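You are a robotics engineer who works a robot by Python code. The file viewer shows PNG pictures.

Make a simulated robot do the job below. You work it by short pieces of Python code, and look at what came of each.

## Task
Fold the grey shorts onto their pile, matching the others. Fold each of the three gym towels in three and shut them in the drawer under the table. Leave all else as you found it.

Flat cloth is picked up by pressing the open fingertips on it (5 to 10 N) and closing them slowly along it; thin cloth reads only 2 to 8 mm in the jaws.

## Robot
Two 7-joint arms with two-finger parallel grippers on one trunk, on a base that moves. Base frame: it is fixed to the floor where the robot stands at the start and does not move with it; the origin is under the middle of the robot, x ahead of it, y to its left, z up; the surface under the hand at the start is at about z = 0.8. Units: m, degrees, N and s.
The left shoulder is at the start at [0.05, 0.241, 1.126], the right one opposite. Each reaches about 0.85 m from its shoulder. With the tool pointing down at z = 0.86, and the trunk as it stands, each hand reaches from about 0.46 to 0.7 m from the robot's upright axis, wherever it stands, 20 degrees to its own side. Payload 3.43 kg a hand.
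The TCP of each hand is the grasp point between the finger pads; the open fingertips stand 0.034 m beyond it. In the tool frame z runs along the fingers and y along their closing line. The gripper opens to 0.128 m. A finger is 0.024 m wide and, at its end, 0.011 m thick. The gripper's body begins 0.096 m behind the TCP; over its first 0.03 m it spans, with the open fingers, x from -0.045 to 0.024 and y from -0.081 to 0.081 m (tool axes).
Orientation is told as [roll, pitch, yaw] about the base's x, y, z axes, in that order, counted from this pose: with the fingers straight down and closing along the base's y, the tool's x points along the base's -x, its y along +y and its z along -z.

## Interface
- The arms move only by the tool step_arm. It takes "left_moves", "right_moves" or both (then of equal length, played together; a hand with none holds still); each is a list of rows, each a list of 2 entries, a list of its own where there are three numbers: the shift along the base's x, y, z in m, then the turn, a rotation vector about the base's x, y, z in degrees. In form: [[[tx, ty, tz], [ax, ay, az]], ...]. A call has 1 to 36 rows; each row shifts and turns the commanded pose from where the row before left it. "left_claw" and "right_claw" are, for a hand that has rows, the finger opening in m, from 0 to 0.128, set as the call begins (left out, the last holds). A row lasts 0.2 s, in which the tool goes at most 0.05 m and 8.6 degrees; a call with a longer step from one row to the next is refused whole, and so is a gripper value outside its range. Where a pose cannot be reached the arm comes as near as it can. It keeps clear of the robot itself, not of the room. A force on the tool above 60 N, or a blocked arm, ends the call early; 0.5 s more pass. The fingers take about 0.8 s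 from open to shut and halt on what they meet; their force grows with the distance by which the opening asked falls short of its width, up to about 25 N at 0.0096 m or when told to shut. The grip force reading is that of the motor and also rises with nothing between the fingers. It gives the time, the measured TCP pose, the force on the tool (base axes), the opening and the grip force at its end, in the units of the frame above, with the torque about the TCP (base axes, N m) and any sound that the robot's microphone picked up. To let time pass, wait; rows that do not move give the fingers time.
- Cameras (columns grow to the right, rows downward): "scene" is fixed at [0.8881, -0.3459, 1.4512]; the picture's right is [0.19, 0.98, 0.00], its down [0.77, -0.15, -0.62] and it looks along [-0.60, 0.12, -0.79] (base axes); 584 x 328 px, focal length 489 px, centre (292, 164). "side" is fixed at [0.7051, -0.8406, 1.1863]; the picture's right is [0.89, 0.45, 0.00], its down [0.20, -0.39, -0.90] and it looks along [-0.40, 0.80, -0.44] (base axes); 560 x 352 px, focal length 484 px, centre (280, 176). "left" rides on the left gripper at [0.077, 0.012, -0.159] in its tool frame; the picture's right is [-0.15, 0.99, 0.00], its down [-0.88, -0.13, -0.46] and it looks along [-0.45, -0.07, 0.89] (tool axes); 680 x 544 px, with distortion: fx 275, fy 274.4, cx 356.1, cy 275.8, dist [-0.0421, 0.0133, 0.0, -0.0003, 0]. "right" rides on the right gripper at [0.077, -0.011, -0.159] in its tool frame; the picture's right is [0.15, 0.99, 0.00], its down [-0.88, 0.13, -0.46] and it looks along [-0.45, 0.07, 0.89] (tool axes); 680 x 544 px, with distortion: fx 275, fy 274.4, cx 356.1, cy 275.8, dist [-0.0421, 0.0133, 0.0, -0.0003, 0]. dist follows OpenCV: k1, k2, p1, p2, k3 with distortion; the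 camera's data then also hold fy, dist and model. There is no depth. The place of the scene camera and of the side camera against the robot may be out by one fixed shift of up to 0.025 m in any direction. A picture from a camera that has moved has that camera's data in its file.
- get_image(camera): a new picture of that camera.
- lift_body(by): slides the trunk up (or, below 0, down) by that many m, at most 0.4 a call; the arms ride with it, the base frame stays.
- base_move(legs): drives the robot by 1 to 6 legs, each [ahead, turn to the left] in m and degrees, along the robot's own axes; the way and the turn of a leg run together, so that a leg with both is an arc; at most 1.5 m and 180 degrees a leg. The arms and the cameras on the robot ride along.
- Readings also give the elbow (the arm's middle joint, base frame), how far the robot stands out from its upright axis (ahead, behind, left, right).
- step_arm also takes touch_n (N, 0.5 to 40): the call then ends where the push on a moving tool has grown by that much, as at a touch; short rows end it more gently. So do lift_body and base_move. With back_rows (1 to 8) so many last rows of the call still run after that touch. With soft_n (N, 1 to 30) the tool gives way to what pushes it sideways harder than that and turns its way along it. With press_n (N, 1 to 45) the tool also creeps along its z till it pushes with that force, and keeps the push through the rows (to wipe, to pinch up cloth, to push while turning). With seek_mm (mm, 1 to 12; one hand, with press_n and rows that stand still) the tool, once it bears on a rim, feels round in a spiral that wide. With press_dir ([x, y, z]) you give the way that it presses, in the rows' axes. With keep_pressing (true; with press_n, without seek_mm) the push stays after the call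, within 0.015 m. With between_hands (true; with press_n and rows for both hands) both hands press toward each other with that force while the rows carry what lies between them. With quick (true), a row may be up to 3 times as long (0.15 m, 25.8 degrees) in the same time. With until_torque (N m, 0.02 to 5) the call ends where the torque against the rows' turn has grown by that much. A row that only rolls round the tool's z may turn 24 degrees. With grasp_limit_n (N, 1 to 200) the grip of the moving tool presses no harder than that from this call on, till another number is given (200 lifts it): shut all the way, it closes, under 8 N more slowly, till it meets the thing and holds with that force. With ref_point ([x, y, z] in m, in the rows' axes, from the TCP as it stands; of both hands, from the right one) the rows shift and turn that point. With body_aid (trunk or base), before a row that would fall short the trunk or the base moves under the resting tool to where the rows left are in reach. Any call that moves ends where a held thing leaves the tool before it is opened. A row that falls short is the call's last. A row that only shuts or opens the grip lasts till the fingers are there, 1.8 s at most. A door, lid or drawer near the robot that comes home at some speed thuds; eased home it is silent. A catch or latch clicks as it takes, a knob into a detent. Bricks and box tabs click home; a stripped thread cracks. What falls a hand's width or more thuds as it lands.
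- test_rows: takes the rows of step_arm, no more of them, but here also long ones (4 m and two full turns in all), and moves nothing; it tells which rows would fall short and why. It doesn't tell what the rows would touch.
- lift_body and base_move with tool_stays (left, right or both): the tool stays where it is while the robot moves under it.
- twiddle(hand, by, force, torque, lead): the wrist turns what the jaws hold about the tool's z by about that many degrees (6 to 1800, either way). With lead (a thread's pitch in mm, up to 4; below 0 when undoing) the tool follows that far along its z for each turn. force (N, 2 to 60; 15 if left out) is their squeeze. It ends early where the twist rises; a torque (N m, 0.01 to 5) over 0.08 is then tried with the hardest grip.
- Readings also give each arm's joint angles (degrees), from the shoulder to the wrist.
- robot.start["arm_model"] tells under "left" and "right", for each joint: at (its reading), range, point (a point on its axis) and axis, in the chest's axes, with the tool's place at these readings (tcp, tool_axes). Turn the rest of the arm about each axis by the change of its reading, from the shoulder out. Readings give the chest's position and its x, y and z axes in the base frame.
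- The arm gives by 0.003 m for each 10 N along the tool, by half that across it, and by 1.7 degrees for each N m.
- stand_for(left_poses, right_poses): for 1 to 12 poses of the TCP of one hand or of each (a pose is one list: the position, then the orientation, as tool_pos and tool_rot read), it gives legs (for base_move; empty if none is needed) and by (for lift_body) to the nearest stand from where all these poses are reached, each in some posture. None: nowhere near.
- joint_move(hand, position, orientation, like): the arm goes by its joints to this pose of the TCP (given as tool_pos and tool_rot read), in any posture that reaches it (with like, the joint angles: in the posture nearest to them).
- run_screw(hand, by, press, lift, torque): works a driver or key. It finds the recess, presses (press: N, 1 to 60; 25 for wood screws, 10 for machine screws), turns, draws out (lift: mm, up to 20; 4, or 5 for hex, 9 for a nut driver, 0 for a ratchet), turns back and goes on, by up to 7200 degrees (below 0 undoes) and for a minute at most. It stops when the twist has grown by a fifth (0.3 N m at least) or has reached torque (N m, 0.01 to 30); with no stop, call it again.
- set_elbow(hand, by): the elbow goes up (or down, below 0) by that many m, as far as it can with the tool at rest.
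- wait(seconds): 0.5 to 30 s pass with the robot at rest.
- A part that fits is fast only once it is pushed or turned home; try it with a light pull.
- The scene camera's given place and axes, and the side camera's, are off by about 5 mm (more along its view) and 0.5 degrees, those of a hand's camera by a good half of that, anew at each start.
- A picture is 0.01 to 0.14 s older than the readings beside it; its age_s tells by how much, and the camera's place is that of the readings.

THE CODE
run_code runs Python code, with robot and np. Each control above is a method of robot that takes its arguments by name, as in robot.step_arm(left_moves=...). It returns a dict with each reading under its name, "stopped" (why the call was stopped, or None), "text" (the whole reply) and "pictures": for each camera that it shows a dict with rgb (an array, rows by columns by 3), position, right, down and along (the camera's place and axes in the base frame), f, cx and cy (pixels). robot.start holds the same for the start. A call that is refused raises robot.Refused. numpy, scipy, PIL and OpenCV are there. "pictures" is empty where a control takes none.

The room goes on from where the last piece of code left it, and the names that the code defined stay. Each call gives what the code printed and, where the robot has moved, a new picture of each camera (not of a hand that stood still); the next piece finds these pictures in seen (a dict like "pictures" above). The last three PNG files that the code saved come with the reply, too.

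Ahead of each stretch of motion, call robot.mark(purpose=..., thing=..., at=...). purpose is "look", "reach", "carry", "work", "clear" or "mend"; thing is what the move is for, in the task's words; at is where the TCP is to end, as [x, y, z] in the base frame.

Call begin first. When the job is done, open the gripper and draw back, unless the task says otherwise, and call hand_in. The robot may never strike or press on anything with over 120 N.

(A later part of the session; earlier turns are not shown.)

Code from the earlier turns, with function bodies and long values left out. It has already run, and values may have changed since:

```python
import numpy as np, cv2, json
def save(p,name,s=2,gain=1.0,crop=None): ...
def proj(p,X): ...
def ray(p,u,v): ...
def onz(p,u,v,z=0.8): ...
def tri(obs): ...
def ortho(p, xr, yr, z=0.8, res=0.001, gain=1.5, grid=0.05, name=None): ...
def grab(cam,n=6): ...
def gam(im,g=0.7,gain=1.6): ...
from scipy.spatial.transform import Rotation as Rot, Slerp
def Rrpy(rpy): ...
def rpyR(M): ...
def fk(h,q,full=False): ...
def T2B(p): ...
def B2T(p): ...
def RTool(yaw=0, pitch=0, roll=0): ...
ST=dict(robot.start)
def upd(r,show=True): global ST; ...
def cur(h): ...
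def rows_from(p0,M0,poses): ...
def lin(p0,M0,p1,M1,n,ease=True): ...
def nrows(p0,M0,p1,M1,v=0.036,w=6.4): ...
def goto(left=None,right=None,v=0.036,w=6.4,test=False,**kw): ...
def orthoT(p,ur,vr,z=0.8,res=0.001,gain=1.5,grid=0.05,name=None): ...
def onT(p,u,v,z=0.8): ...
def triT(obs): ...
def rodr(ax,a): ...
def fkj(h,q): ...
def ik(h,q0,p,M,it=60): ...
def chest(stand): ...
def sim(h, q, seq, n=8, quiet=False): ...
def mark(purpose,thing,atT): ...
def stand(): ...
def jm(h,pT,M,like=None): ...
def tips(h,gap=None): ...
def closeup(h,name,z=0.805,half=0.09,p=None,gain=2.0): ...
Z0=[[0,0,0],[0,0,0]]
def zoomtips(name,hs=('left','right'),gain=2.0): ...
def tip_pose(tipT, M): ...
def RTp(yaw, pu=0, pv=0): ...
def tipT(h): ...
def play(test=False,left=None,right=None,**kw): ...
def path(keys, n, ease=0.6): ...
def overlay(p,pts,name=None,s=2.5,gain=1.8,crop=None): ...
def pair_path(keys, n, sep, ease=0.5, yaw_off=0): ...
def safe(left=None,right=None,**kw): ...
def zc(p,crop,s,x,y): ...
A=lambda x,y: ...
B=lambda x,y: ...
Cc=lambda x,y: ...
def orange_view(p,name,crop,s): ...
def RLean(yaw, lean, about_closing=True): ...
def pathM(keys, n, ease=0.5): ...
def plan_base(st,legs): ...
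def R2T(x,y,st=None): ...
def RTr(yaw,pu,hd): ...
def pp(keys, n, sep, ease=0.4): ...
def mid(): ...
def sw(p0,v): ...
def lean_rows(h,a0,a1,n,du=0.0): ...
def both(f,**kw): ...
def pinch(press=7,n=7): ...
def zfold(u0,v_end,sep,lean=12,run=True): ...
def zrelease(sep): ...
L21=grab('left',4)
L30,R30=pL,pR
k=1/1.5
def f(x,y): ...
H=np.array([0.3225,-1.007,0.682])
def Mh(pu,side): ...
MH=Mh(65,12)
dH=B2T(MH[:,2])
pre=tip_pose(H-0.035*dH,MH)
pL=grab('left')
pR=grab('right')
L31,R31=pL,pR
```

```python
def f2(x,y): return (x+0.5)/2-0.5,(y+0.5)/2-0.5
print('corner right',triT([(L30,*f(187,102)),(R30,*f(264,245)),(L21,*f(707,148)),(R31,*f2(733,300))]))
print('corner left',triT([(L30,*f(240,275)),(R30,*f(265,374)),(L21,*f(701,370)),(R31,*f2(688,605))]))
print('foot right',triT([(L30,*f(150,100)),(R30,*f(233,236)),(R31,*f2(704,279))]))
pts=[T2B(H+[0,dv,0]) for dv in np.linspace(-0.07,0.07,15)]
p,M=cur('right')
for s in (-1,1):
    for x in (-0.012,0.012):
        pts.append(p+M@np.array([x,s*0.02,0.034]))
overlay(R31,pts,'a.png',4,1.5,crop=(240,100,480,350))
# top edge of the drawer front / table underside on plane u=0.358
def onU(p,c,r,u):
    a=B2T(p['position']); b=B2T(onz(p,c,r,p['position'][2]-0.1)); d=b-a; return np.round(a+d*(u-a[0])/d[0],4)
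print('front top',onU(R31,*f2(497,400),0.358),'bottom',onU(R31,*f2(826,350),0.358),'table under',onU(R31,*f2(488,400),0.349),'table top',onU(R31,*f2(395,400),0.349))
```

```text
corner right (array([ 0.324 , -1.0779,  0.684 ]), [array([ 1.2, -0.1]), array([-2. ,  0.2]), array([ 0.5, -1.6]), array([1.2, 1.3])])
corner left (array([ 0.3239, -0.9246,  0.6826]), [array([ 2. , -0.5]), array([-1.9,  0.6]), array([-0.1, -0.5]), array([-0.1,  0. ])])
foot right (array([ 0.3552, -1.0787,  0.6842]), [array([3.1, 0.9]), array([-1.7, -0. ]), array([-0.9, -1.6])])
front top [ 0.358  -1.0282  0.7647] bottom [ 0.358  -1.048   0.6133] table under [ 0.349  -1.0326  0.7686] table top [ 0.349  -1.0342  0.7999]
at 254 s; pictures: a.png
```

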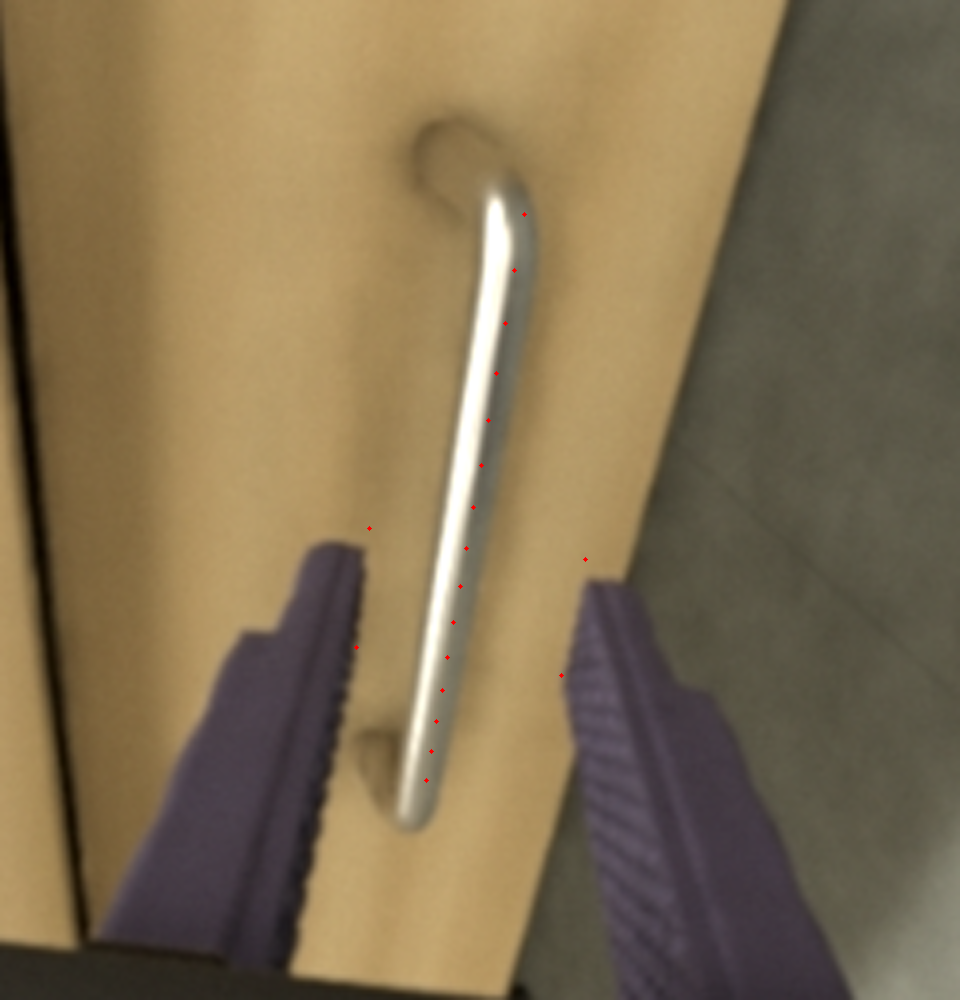

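```python
H=np.array([0.323,-1.007,0.684])
g=tip_pose(H+0.017*dH,MH)
r=safe(right=lin(*cur('right'),*g,4),right_claw=0.03)
r=upd(robot.step_arm(right_moves=[Z0],right_claw=0))
pL=grab('left',3);pR=grab('right',3)
save(pL,'a.png',3,1.4,crop=(0,0,340,330));save(pR,'b.png',4,1.4,crop=(240,100,480,350))
```

```text
t=254.9 stopped=None
 left: T[ 0.0066 -0.907   0.9841] rot[ 0.1  0.1 97.7] F[-0.9  0.1  0. ] gap 0.0239 gf 0.1 q[90.4, 16.4, -91.2, 116.0, -90.1, 88.8, 17.6]
 right: T[ 0.3079 -1.0098  0.691 ] rot[-65.5  -5.  101.1] F[-1.  -1.5  1.4] gap 0.0302 gf 0.0 q[38.5, 12.8, -86.2, 46.1, -55.2, -29.9, 41.3]
 base T[-0.315 -0.914] hd 0.1 chest z 1.2245 out [0.67, 0.28, 0.36, 0.35] 
 right joints allow a turn about the tool's z of: [150.0, -240.0] | stops so far: 1
t=255.7 stopped=None
 left: T[ 0.0066 -0.907   0.9841] rot[ 0.1  0.1 97.7] F[-1.  0.  0.] gap 0.0239 gf 0.1 q[90.3, 16.4, -91.2, 116.0, -90.1, 88.8, 17.6]
 right: T[ 0.3079 -1.0098  0.6913] rot[-65.5  -5.  101.1] F[-0.4 -1.3  1.6] gap 0.0118 gf 25.2 q[38.5, 12.8, -86.2, 46.2, -55.2, -29.9, 41.3]
 base T[-0.315 -0.914] hd 0.1 chest z 1.2245 out [0.66, 0.28, 0.36, 0.35] 
 right joints allow a turn about the tool's z of: [150.0, -240.0] | stops so far: 1
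at 256 s; pictures: scene, right, side, a.png, b.png
```

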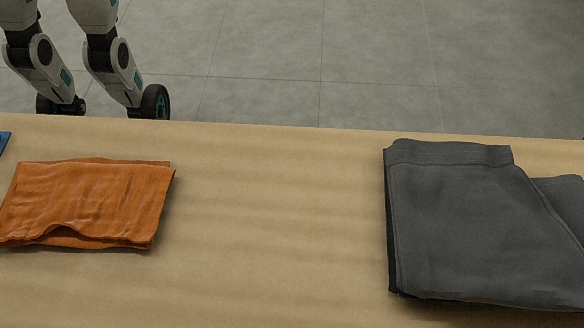

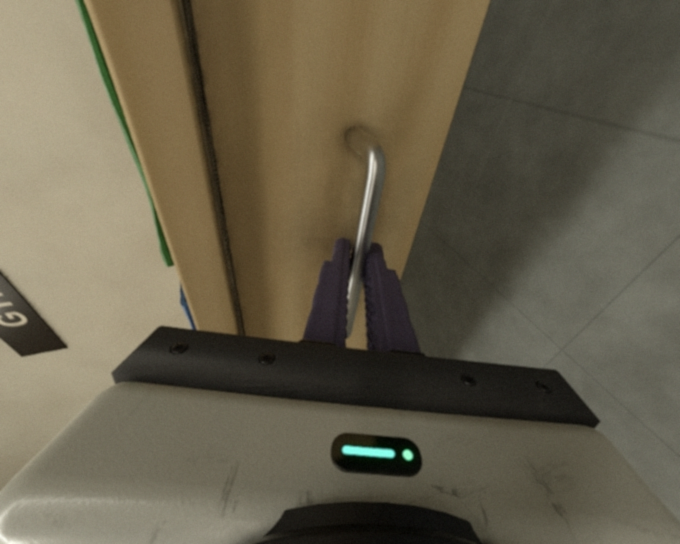

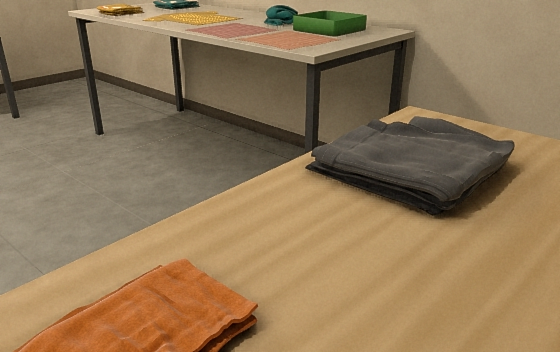

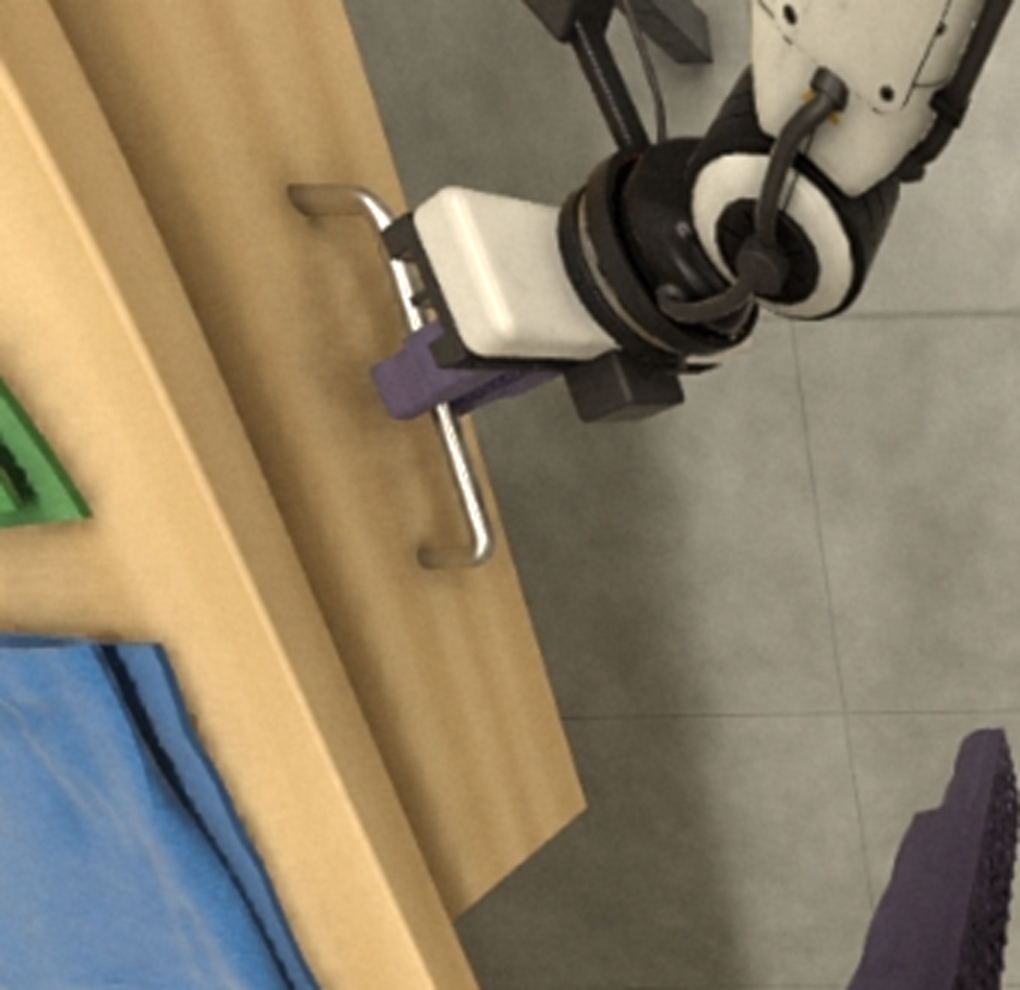

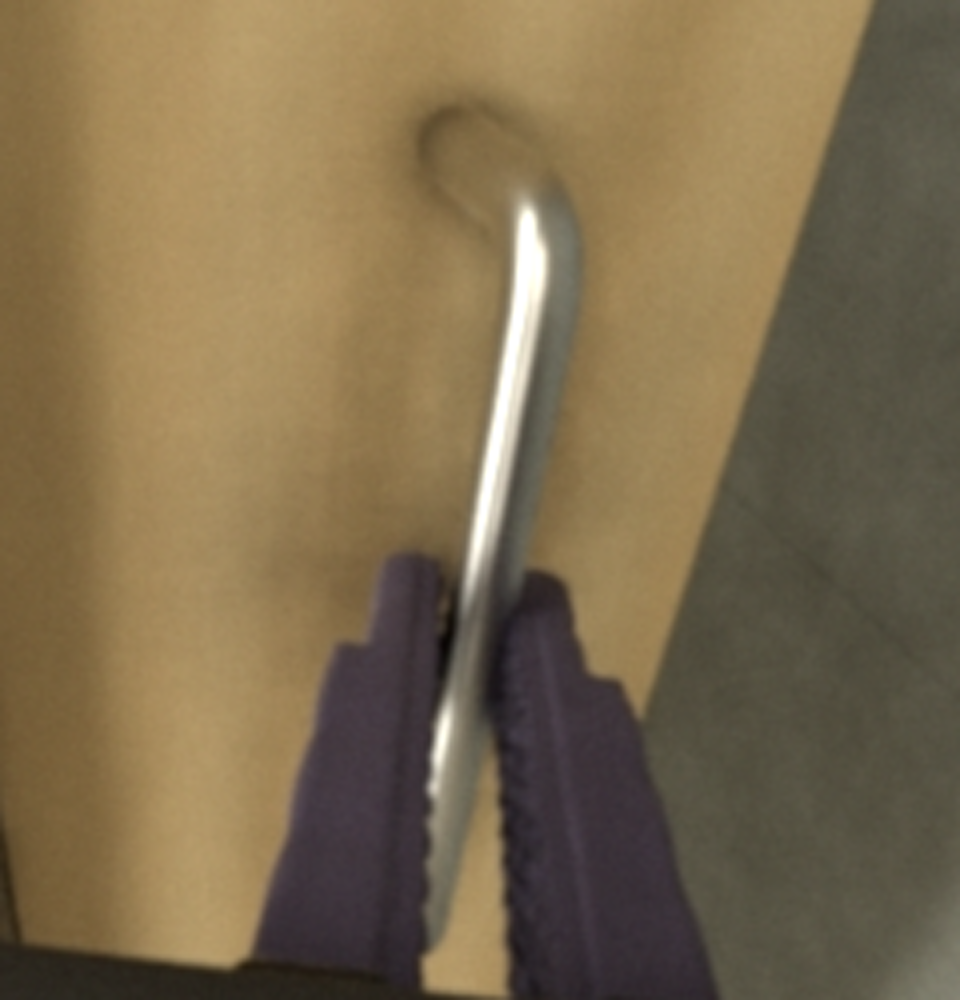

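```python
p,M=cur('right'); GR0=B2T(p)
mark('work','drawer',GR0-[0.25,0,0])
r=play(right=lin(p,M,T2B(GR0-[0.20,0,0]),M,14),soft_n=8)
pL=grab('left',4);pR=grab('right',3)
save(pL,'a.png',2,1.4)
```

```text
t=258.9 stopped=None
 left: T[ 0.0074 -0.9069  0.9838] rot[ 0.2  0.1 97.7] F[-1.3  0.5  0.8] gap 0.0239 gf 0.0 q[90.3, 16.4, -91.2, 116.0, -90.1, 88.8, 17.6]
 right: T[ 0.1155 -1.0098  0.6914] rot[-65.7  -4.8 100.9] F[13.1  1.2  1.2] gap 0.0118 gf 25.5 q[19.5, 29.4, -87.2, 84.4, -57.1, -53.4, 27.7]
 base T[-0.315 -0.914] hd 0.1 chest z 1.2245 out [0.47, 0.28, 0.36, 0.44] 
 right joints allow a turn about the tool's z of: [160.0, -230.0] | stops so far: 1
at 259 s; pictures: scene, right, side, a.png
```

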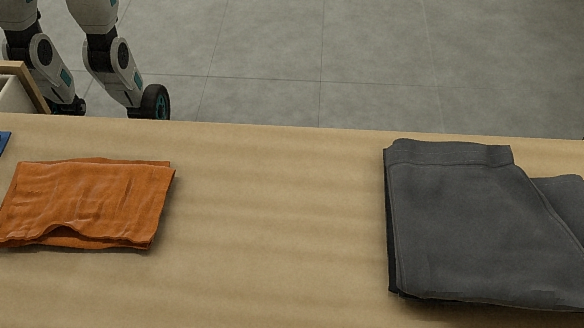

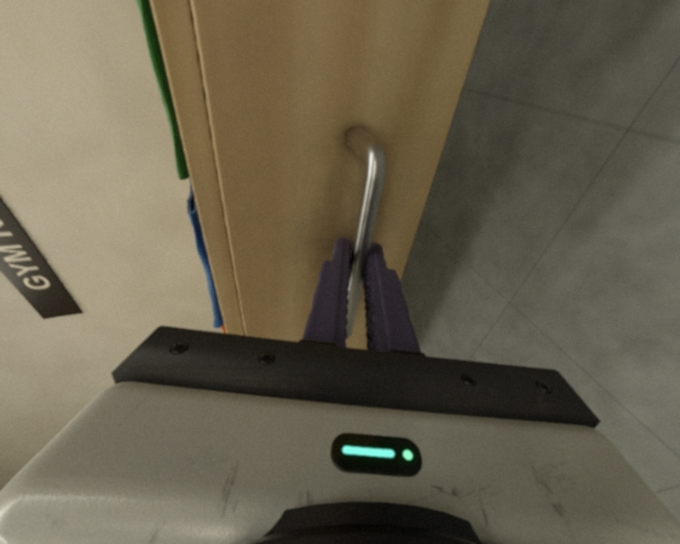

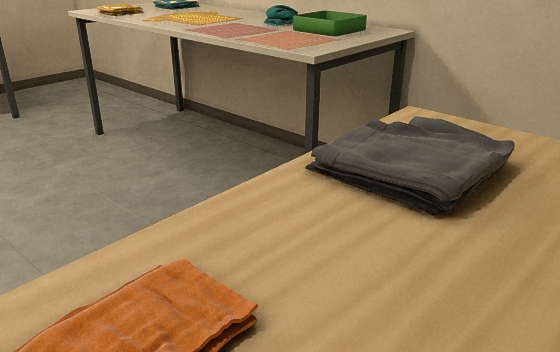

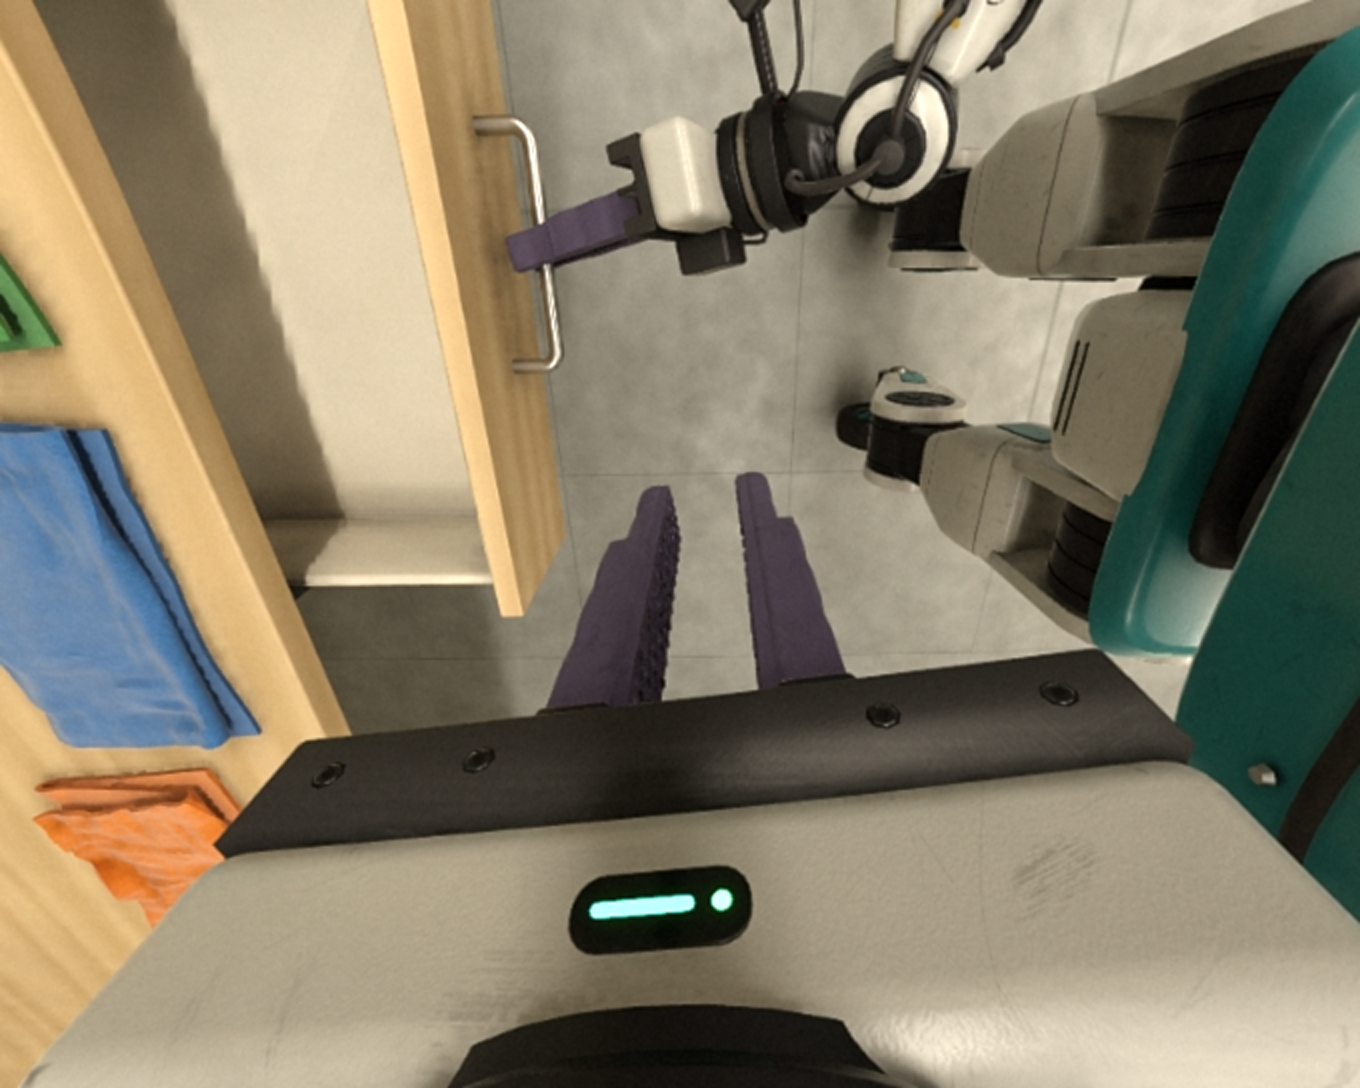

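```python
L32=pL
p,M=cur('right')
r=play(right=lin(p,M,T2B(B2T(p)-[0.063,0,0]),M,6),soft_n=8)
pL=grab('left',4); L33=pL
save(pL,'a.png',2,1.4)
print(GR0-B2T(cur('right')[0]))
```

```text
t=260.6 stopped=None
 left: T[ 0.0074 -0.9068  0.9837] rot[ 0.2  0.1 97.8] F[-1.1  0.4  0.7] gap 0.0239 gf 0.0 q[90.3, 16.4, -91.2, 116.0, -90.1, 88.8, 17.6]
 right: T[ 0.0529 -1.0098  0.6914] rot[-65.9  -4.8 100.9] F[14.8  2.   1.7] gap 0.0118 gf 25.3 q[13.0, 31.6, -88.7, 89.6, -62.7, -59.4, 27.9]
 base T[-0.315 -0.914] hd 0.1 chest z 1.2245 out [0.41, 0.28, 0.36, 0.45] 
 right joints allow a turn about the tool's z of: [100.0, -230.0] | stops so far: 1
[ 2.54997187e-01  6.80643977e-05 -1.00000000e-04]
at 261 s; pictures: scene, right, side, a.png
```

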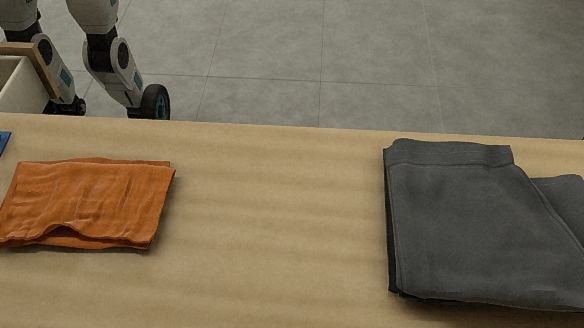

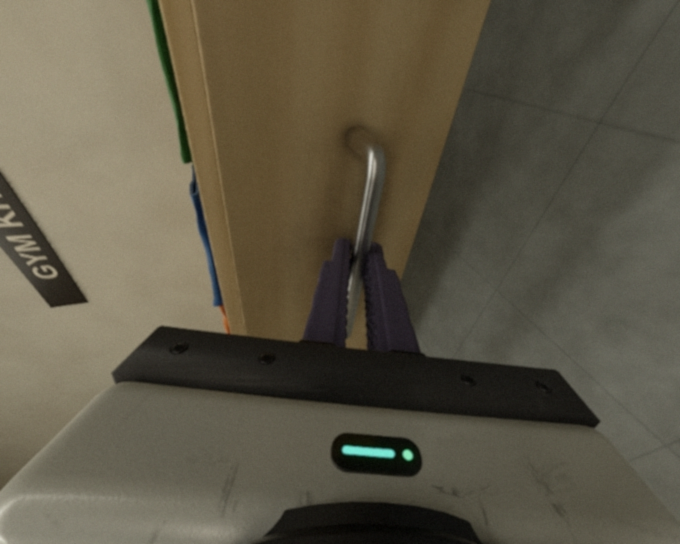

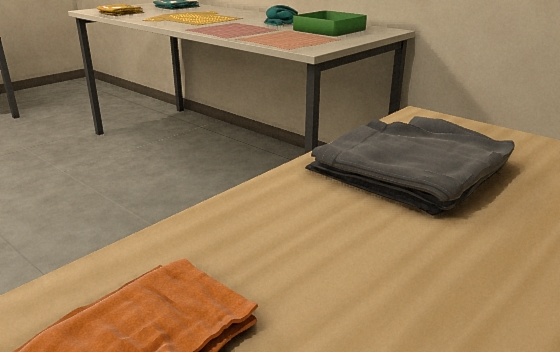

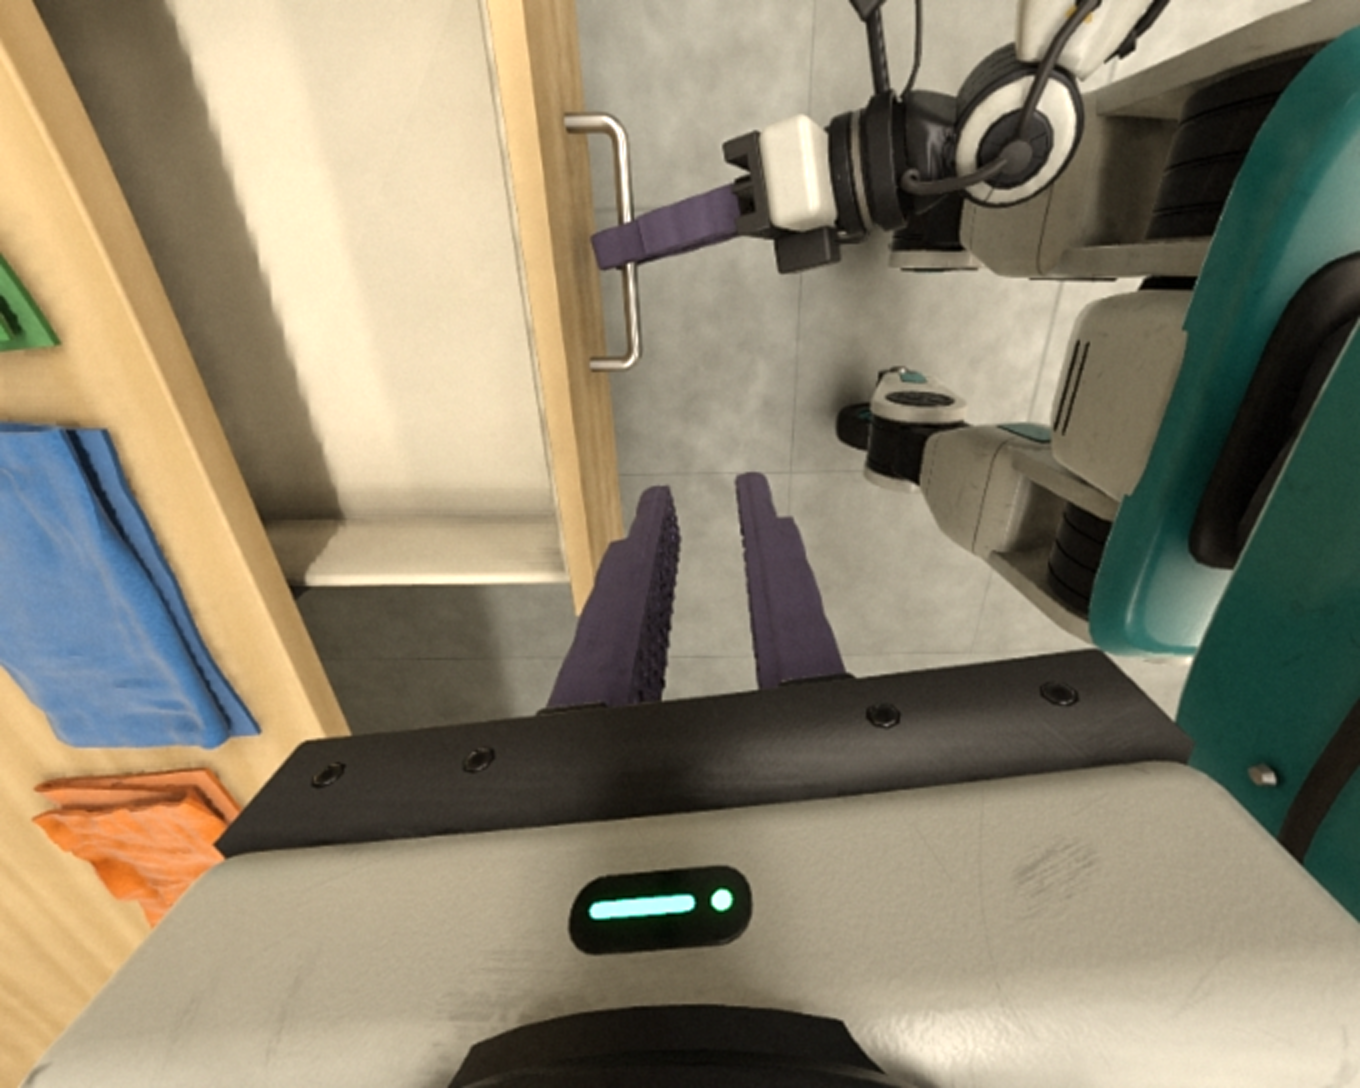

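```python
pC=grab('scene',6); C33=pC
save(pC,'a.png',8,1.5,crop=(0,20,110,140))
save(L33,'b.png',6,1.1,crop=(120,220,330,330))
for z in (0.745,0.755,0.765):
    print(z,'side top outer',onT(L33,*f2(450,584),z),'inner',onT(L33,*f2(450,572),z),'front inner top',onT(L33,*f2(515,280),z),onT(L33,*f2(520,280),z),'front outer top',onT(L33,*f2(555,280),z))
for z in (0.615,0.625,0.635,0.645):
    print(z,'side bottom',onT(L33,*f2(450,518),z))
print('L32 corner',onT(L32,*f2(523,614),0.765),onT(L32,*f2(502,615),0.765))
```

```text
0.745 side top outer [ 0.2303 -0.7548  0.745 ] inner [ 0.2276 -0.7663  0.745 ] front inner top [ 0.136  -0.9838  0.745 ] [ 0.1327 -0.9837  0.745 ] front outer top [ 0.1098 -0.9833  0.745 ]
0.755 side top outer [ 0.2247 -0.7606  0.755 ] inner [ 0.2221 -0.7718  0.755 ] front inner top [ 0.1328 -0.9838  0.755 ] [ 0.1296 -0.9837  0.755 ] front outer top [ 0.1072 -0.9833  0.755 ]
0.765 side top outer [ 0.2191 -0.7663  0.765 ] inner [ 0.2165 -0.7773  0.765 ] front inner top [ 0.1296 -0.9838  0.765 ] [ 0.1264 -0.9838  0.765 ] front outer top [ 0.1046 -0.9833  0.765 ]
0.615 side bottom [ 0.2848 -0.7598  0.615 ]
0.625 side bottom [ 0.2795 -0.764   0.625 ]
0.635 side bottom [ 0.2743 -0.7683  0.635 ]
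0.645 side bottom [ 0.269  -0.7725  0.645 ]
L32 corner [ 0.1652 -0.7374  0.765 ] [ 0.1828 -0.7365  0.765 ]
at 261 s; pictures: a.png, b.png
```

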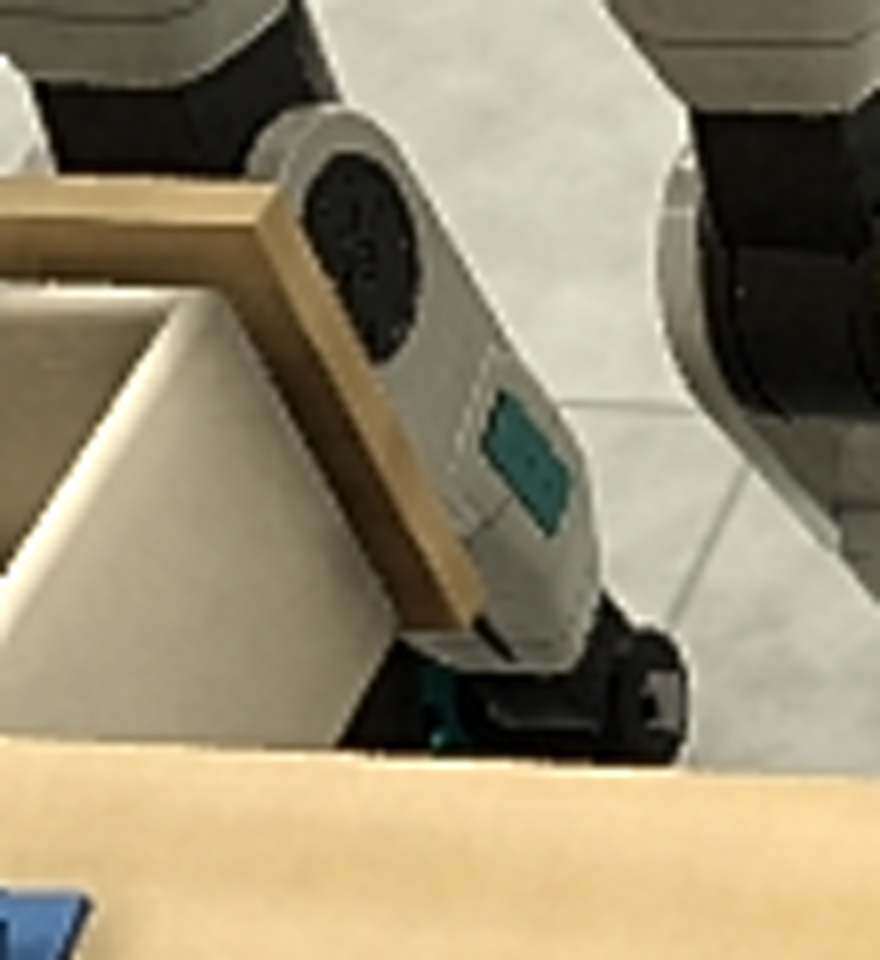

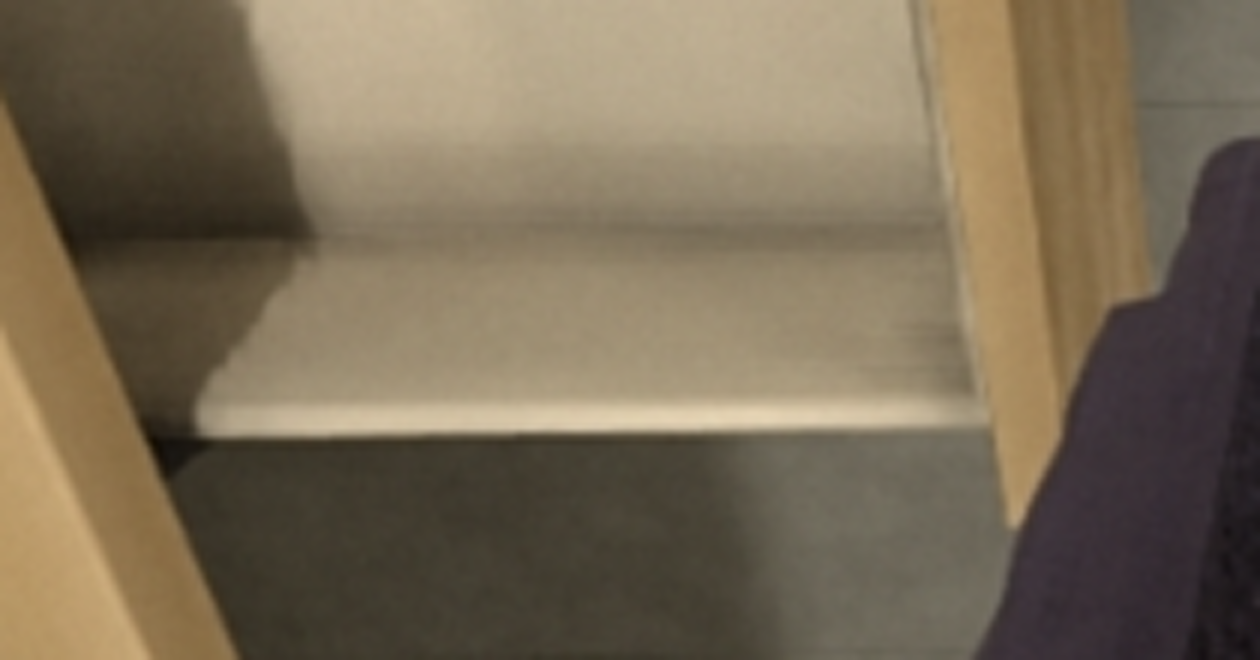

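```python
print(ST['stopped in leg 1'],'|',ST['cut short'])
qR=ST['right_joint angles']; qL=ST['left_joint angles']
def tcpT(tip,M): return B2T(tip_pose(tip,M)[0])
st0=stand()
for stg,stb,pu in (((-0.115,-0.93,-10,1.13),(-0.115,-0.93,9,1.13),6),((-0.105,-0.925,-1,1.11),(-0.105,-0.925,-1,1.11),12)):
    print('==',stg,stb,pu)
    M=RTp(0,pu,0); M0=RTp(0,0,0)
    for h,q,s in (('left',qL,1),('right',qR,-1)):
        sim(h,q,[('up',st0,tcpT([0.1,-1.02+s*0.11,0.93],RTp(40,10,0)),RTp(40,10,0)),('over',stg,tcpT([0.45,-1.089+s*0.09,0.9],M),M),('green',stg,tcpT([0.488,-1.089+s*0.09,0.811],M),M),('lift',stg,tcpT([0.45,-1.089+s*0.09,0.88],M),M),
             ('above',stg,tcpT([0.24,-1.005+s*0.08,0.87],M0),M0),('in',stg,tcpT([0.24,-1.005+s*0.08,0.64],M0),M0),('above',stg,tcpT([0.24,-1.005+s*0.09,0.87],M0),M0),('blue',stb,tcpT([0.483,-0.772+s*0.09,0.811],M),M),('in',stb,tcpT([0.24,-1.005+s*0.08,0.65],M0),M0)])
```

```text
the robot was blocked (the scanner: something stands in the base's way); the commanded pose is now the measured one | leg 3
== (-0.115, -0.93, -10, 1.13) (-0.115, -0.93, 9, 1.13) 6
left up         err 0.0000 worst 0.0000 q [  92   15  -97  106 -100   84  -48] elbowT [ 0.04 -0.61  1.23]
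left over       err 0.0000 worst 0.0000 q [  96    8  -93   64  -89   88 -114] elbowT [ 0.28 -0.73  1.16]
left green      err 0.0000 worst 0.0000 q [  87    3  -96   50  -93   80 -122] elbowT [ 0.28 -0.76  1.11]
left lift       err 0.0000 worst 0.0000 q [  94    8  -94   65  -90   87 -113] elbowT [ 0.28 -0.73  1.15]
left above      err 0.0000 worst 0.0000 q [ 95  28 -93 119 -87  88 -79] elbowT [ 0.28 -0.63  1.15]
left in         err 0.0000 worst 0.0000 q [  72   22 -111  103 -115   68  -81] elbowT [ 0.27 -0.65  1.03]
left above      err 0.0000 worst 0.0000 q [ 95  29 -93 120 -87  87 -80] elbowT [ 0.27 -0.62  1.15]
left blue       err 0.0000 worst 0.0000 q [  87   18  -95   55  -92   78 -152] elbowT [ 0.18 -0.56  1.11]
left in         err 0.0000 worst 0.0000 q [  71    2 -108   87 -110   72  -97] elbowT [ 0.19 -0.65  1.02]
right up         err 0.0001 worst 0.0001 q [  45   45  -43  124   60 -110   19] elbowT [-0.09 -1.36  1.07]
right over       err 0.0000 worst 0.0000 q [ 83  21 -70  67  74 -99  32] elbowT [ 0.17 -1.32  1.1 ]
right green      err 0.0000 worst 0.0000 q [ 79  14 -76  50  72 -86  24] elbowT [ 0.18 -1.28  1.08]
right lift       err 0.0000 worst 0.0000 q [ 83  22 -74  67  76 -95  33] elbowT [ 0.16 -1.33  1.1 ]
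right above      err 0.0000 worst 0.0000 q [ 86  31 -84 116  89 -95  74] elbowT [ 0.14 -1.37  1.11]
right in         err 0.0000 worst 0.0000 q [  65   28 -101  100   63  -73   69] elbowT [ 0.12 -1.34  1.  ]
right above      err 0.0000 worst 0.0000 q [ 87  33 -85 116  89 -94  73] elbowT [ 0.13 -1.37  1.12]
right blue       err 0.0000 worst 0.0000 q [ 84   2 -89  50  80 -84  58] elbowT [ 0.28 -1.1   1.1 ]
right in         err 0.0000 worst 0.0000 q [  64   51 -104  118   58  -69   84] elbowT [ 0.19 -1.36  1.04]
== (-0.105, -0.925, -1, 1.11) (-0.105, -0.925, -1, 1.11) 12
left up         err 0.0000 worst 0.0000 q [  92   15  -97  106 -100   84  -48] elbowT [ 0.04 -0.61  1.23]
left over       err 0.0000 worst 0.0000 q [  98   -4  -92   60  -92   87 -114] elbowT [ 0.25 -0.73  1.15]
left green      err 0.0000 worst 0.0000 q [  89  -10  -96   46  -97   78 -122] elbowT [ 0.25 -0.76  1.1 ]
left lift       err 0.0000 worst 0.0000 q [  96   -4  -93   61  -94   85 -113] elbowT [ 0.25 -0.73  1.14]
left above      err 0.0000 worst 0.0000 q [ 95  16 -90 111 -84  90 -84] elbowT [ 0.25 -0.62  1.14]
left in         err 0.0000 worst 0.0000 q [  73   12 -110   99 -111   71  -86] elbowT [ 0.24 -0.64  1.02]
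left above      err 0.0000 worst 0.0000 q [ 96  18 -90 113 -84  90 -84] elbowT [ 0.25 -0.61  1.14]
left blue       err 0.0000 worst 0.0000 q [  89   43  -95   84  -98   76 -136] elbowT [ 0.19 -0.49  1.1 ]
left in         err 0.0000 worst 0.0000 q [  71   14 -105  100 -113   75  -87] elbowT [ 0.24 -0.64  1.  ]
right up         err 0.0001 worst 0.0001 q [  45   45  -43  124   60 -110   19] elbowT [-0.09 -1.36  1.07]
right over       err 0.0000 worst 0.0000 q [  79   42  -64   91   73 -100   43] elbowT [ 0.18 -1.37  1.07]
right green      err 0.0000 worst 0.0000 q [ 74  38 -71  80  69 -87  38] elbowT [ 0.18 -1.35  1.05]
right lift       err 0.0000 worst 0.0000 q [ 80  44 -70  91  75 -95  43] elbowT [ 0.17 -1.37  1.08]
right above      err 0.0000 worst 0.0000 q [ 88  45 -82 126  93 -96  80] elbowT [ 0.17 -1.38  1.1 ]
right in         err 0.0000 worst 0.0000 q [  65   41 -100  113   61  -74   77] elbowT [ 0.16 -1.36  1.  ]
right above      err 0.0000 worst 0.0000 q [ 90  47 -84 127  94 -95  79] elbowT [ 0.16 -1.38  1.11]
right blue       err 0.0000 worst 0.0000 q [ 86 -10 -91  47  77 -81  57] elbowT [ 0.24 -1.1   1.09]
right in         err 0.0000 worst 0.0000 q [  70   41 -105  115   64  -72   79] elbowT [ 0.17 -1.36  1.02]
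at 261 s; pictures: none, as the robot has not moved
```

```python
p,M=cur('right')
mark('work','drawer',B2T(p)-[0.03,0,0])
r=safe(right=lin(p,M,T2B(B2T(p)-[0.03,0,0]),M,4),touch_n=12)
print(GR0-B2T(cur('right')[0]))
```

```text
NOT RUN: right hand would fall short: row 2, 3, 4 (row 2: the arm would meet the robot's body; short by 0.008 m and 0.0 degrees; no clear posture reaches the last pose from here; it does with the base -0.1 m ahead and 0.0 to the left; it does with the tool turned by [1.0, 15.0, 1.0] degrees about the base axes; with body_aid the robot looks for a place from which the rows are in reach)
[ 2.54997187e-01  6.80643977e-05 -1.00000000e-04]
at 261 s; pictures: scene, side
```

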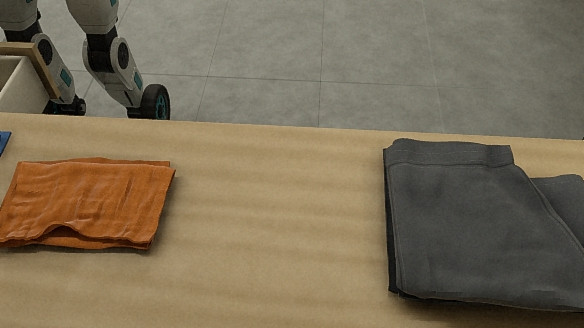

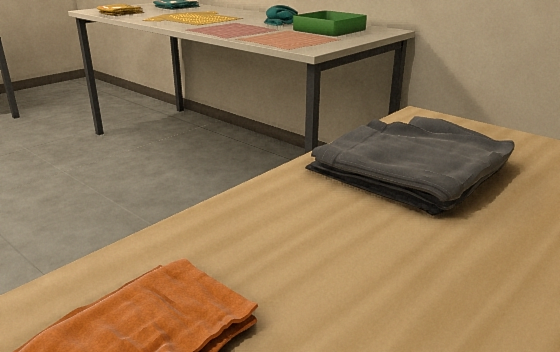

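```python
p,M=cur('right'); bar=tipT('right')-0.017*B2T(M[:,2]); print(bar)
def about_bar(bar,M,du,ang):
    M2=Rot.from_rotvec(T2B([0,1,0])*np.radians(ang)).as_matrix()@M
    b2=bar+[du,0,0]
    return b2,M2
for ang in (15,20,25):
    b2,M2=about_bar(bar,M,-0.03,ang); d2=B2T(M2[:,2])
    e=tip_pose(b2+0.017*d2,M2)
    M3=Rot.from_rotvec(T2B([0,1,0])*np.radians(8)).as_matrix()@M2
    w=tip_pose(b2-0.022*d2,M3)
    Mv=RTp(90,8,0)
    up=tip_pose([b2[0]+0.0,-1.04,0.82],RTp(92,20,0)); top=tip_pose([0.22,-1.19,0.93],Mv)
    print(ang,np.round(d2,2)); play(test=True,right=lin(p,M,*e,5)+lin(*e,*w,3)+lin(*w,*up,6)+lin(*up,*top,9))
```

```text
[ 0.06805483 -1.00634548  0.68448273]
15 [ 0.75  0.21 -0.62]
every row is in reach
20 [ 0.7   0.21 -0.69]
every row is in reach
25 [ 0.63  0.21 -0.74]
every row is in reach
at 261 s; pictures: scene, side
```

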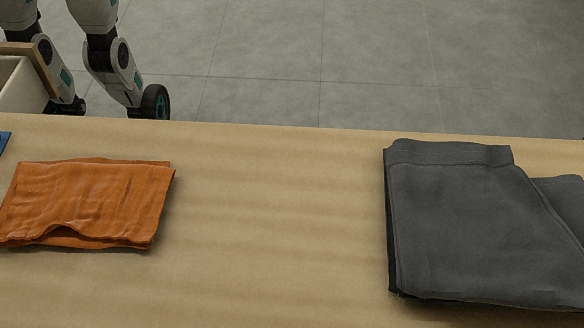

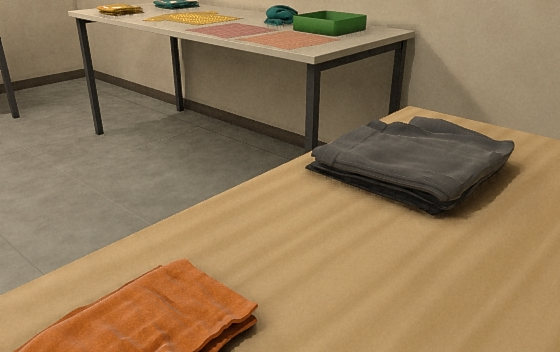

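```python
p,M=cur('right')
b2,M2=about_bar(bar,M,-0.03,17); d2=B2T(M2[:,2])
e=tip_pose(b2+0.017*d2,M2)
mark('work','drawer',B2T(e[0]))
r=safe(right=lin(p,M,*e,6),touch_n=15)
pL=grab('left',4); L34=pL
save(pL,'a.png',2,1.4,crop=(100,0,560,340))
print(tipT('right')-0.017*B2T(cur('right')[1][:,2]), onT(L34,*f2(660,330),0.684))
```

```text
t=262.4 stopped=None
 left: T[ 0.0073 -0.9068  0.9838] rot[ 0.2  0.1 97.7] F[-1.1  0.4  0.6] gap 0.0239 gf 0.1 q[90.3, 16.4, -91.2, 116.0, -90.1, 88.8, 17.6]
 right: T[ 0.0258 -1.0097  0.6963] rot[-49.4  -7.5  98.9] F[14.1  2.4 -1.2] gap 0.0118 gf 25.1 q[14.7, 36.7, -86.8, 104.2, -37.1, -58.2, 11.2]
 base T[-0.315 -0.914] hd 0.1 chest z 1.2245 out [0.4, 0.28, 0.36, 0.47] 
 right joints allow a turn about the tool's z of: [100.0, -220.0] | stops so far: 1
[ 0.03833636 -1.00633086  0.68533149] [ 0.0481 -0.9462  0.684 ]
at 262 s; pictures: scene, right, side, a.png
```

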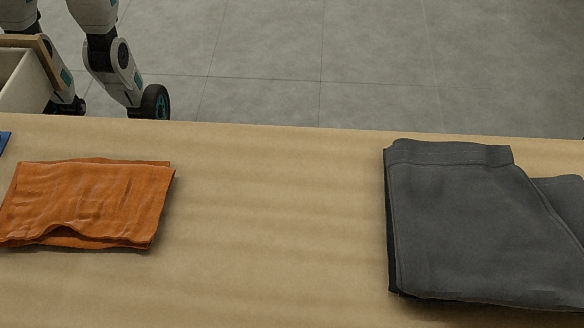

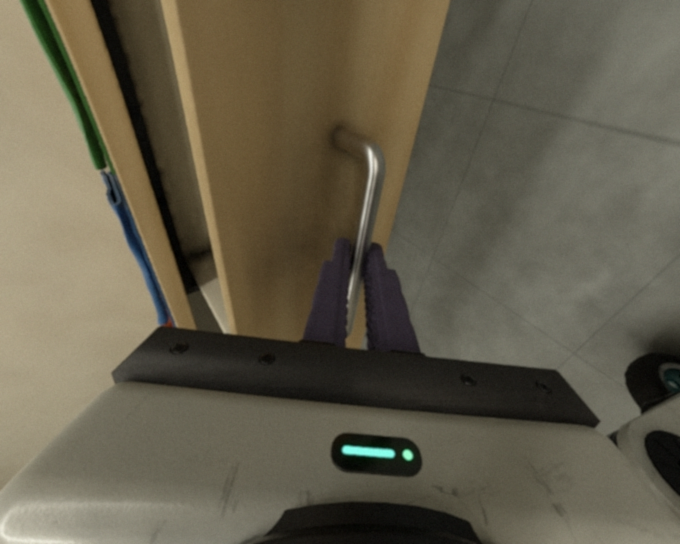

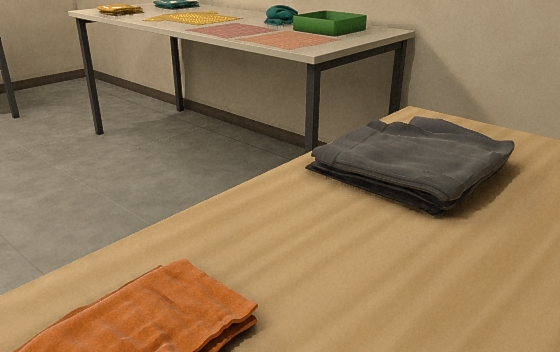

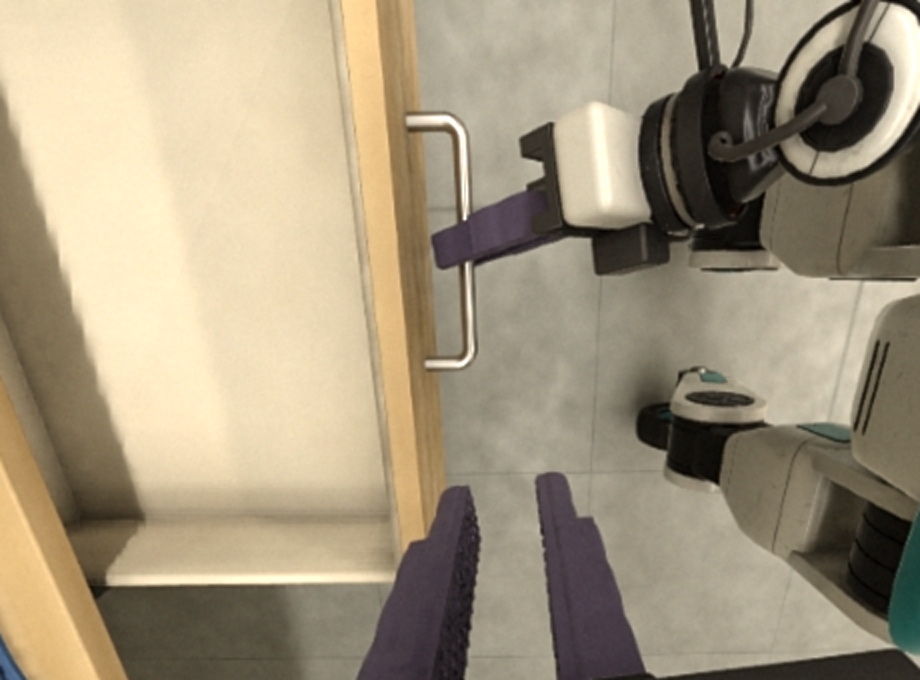

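```python
print('back wall',onT(L34,*f2(278,520),0.628))
p,M=cur('right'); d=B2T(M[:,2]); b=tipT('right')-0.017*d
M3=Rot.from_rotvec(T2B([0,1,0])*np.radians(6)).as_matrix()@M
w=tip_pose(b-0.022*d-[0.004,0,0],M3)
mark('clear','drawer handle',B2T(w[0]))
r=safe(right=[(p,M)]*2+lin(p,M,*w,3),right_claw=0.026)
print(tipT('right'))
```

```text
back wall [ 0.4602 -0.7656  0.628 ]
t=264.7 stopped=None
 left: T[ 0.0066 -0.907   0.9841] rot[ 0.1  0.1 97.8] F[-0.9  0.7  1.4] gap 0.0239 gf 0.0 q[90.3, 16.4, -91.2, 116.1, -90.1, 88.8, 17.6]
 right: T[-0.0128 -1.0183  0.7225] rot[-42.5  -9.1  98. ] F[ 0.7 -0.3 -0.7] gap 0.0258 gf 0.1 q[13.9, 42.1, -86.7, 116.3, -27.9, -62.6, 5.4]
 base T[-0.315 -0.914] hd 0.1 chest z 1.2245 out [0.4, 0.28, 0.36, 0.49] 
 right joints allow a turn about the tool's z of: [60.0, -220.0] | stops so far: 1
[ 0.00940071 -1.01115459  0.69774807]
at 265 s; pictures: scene, right, side
```

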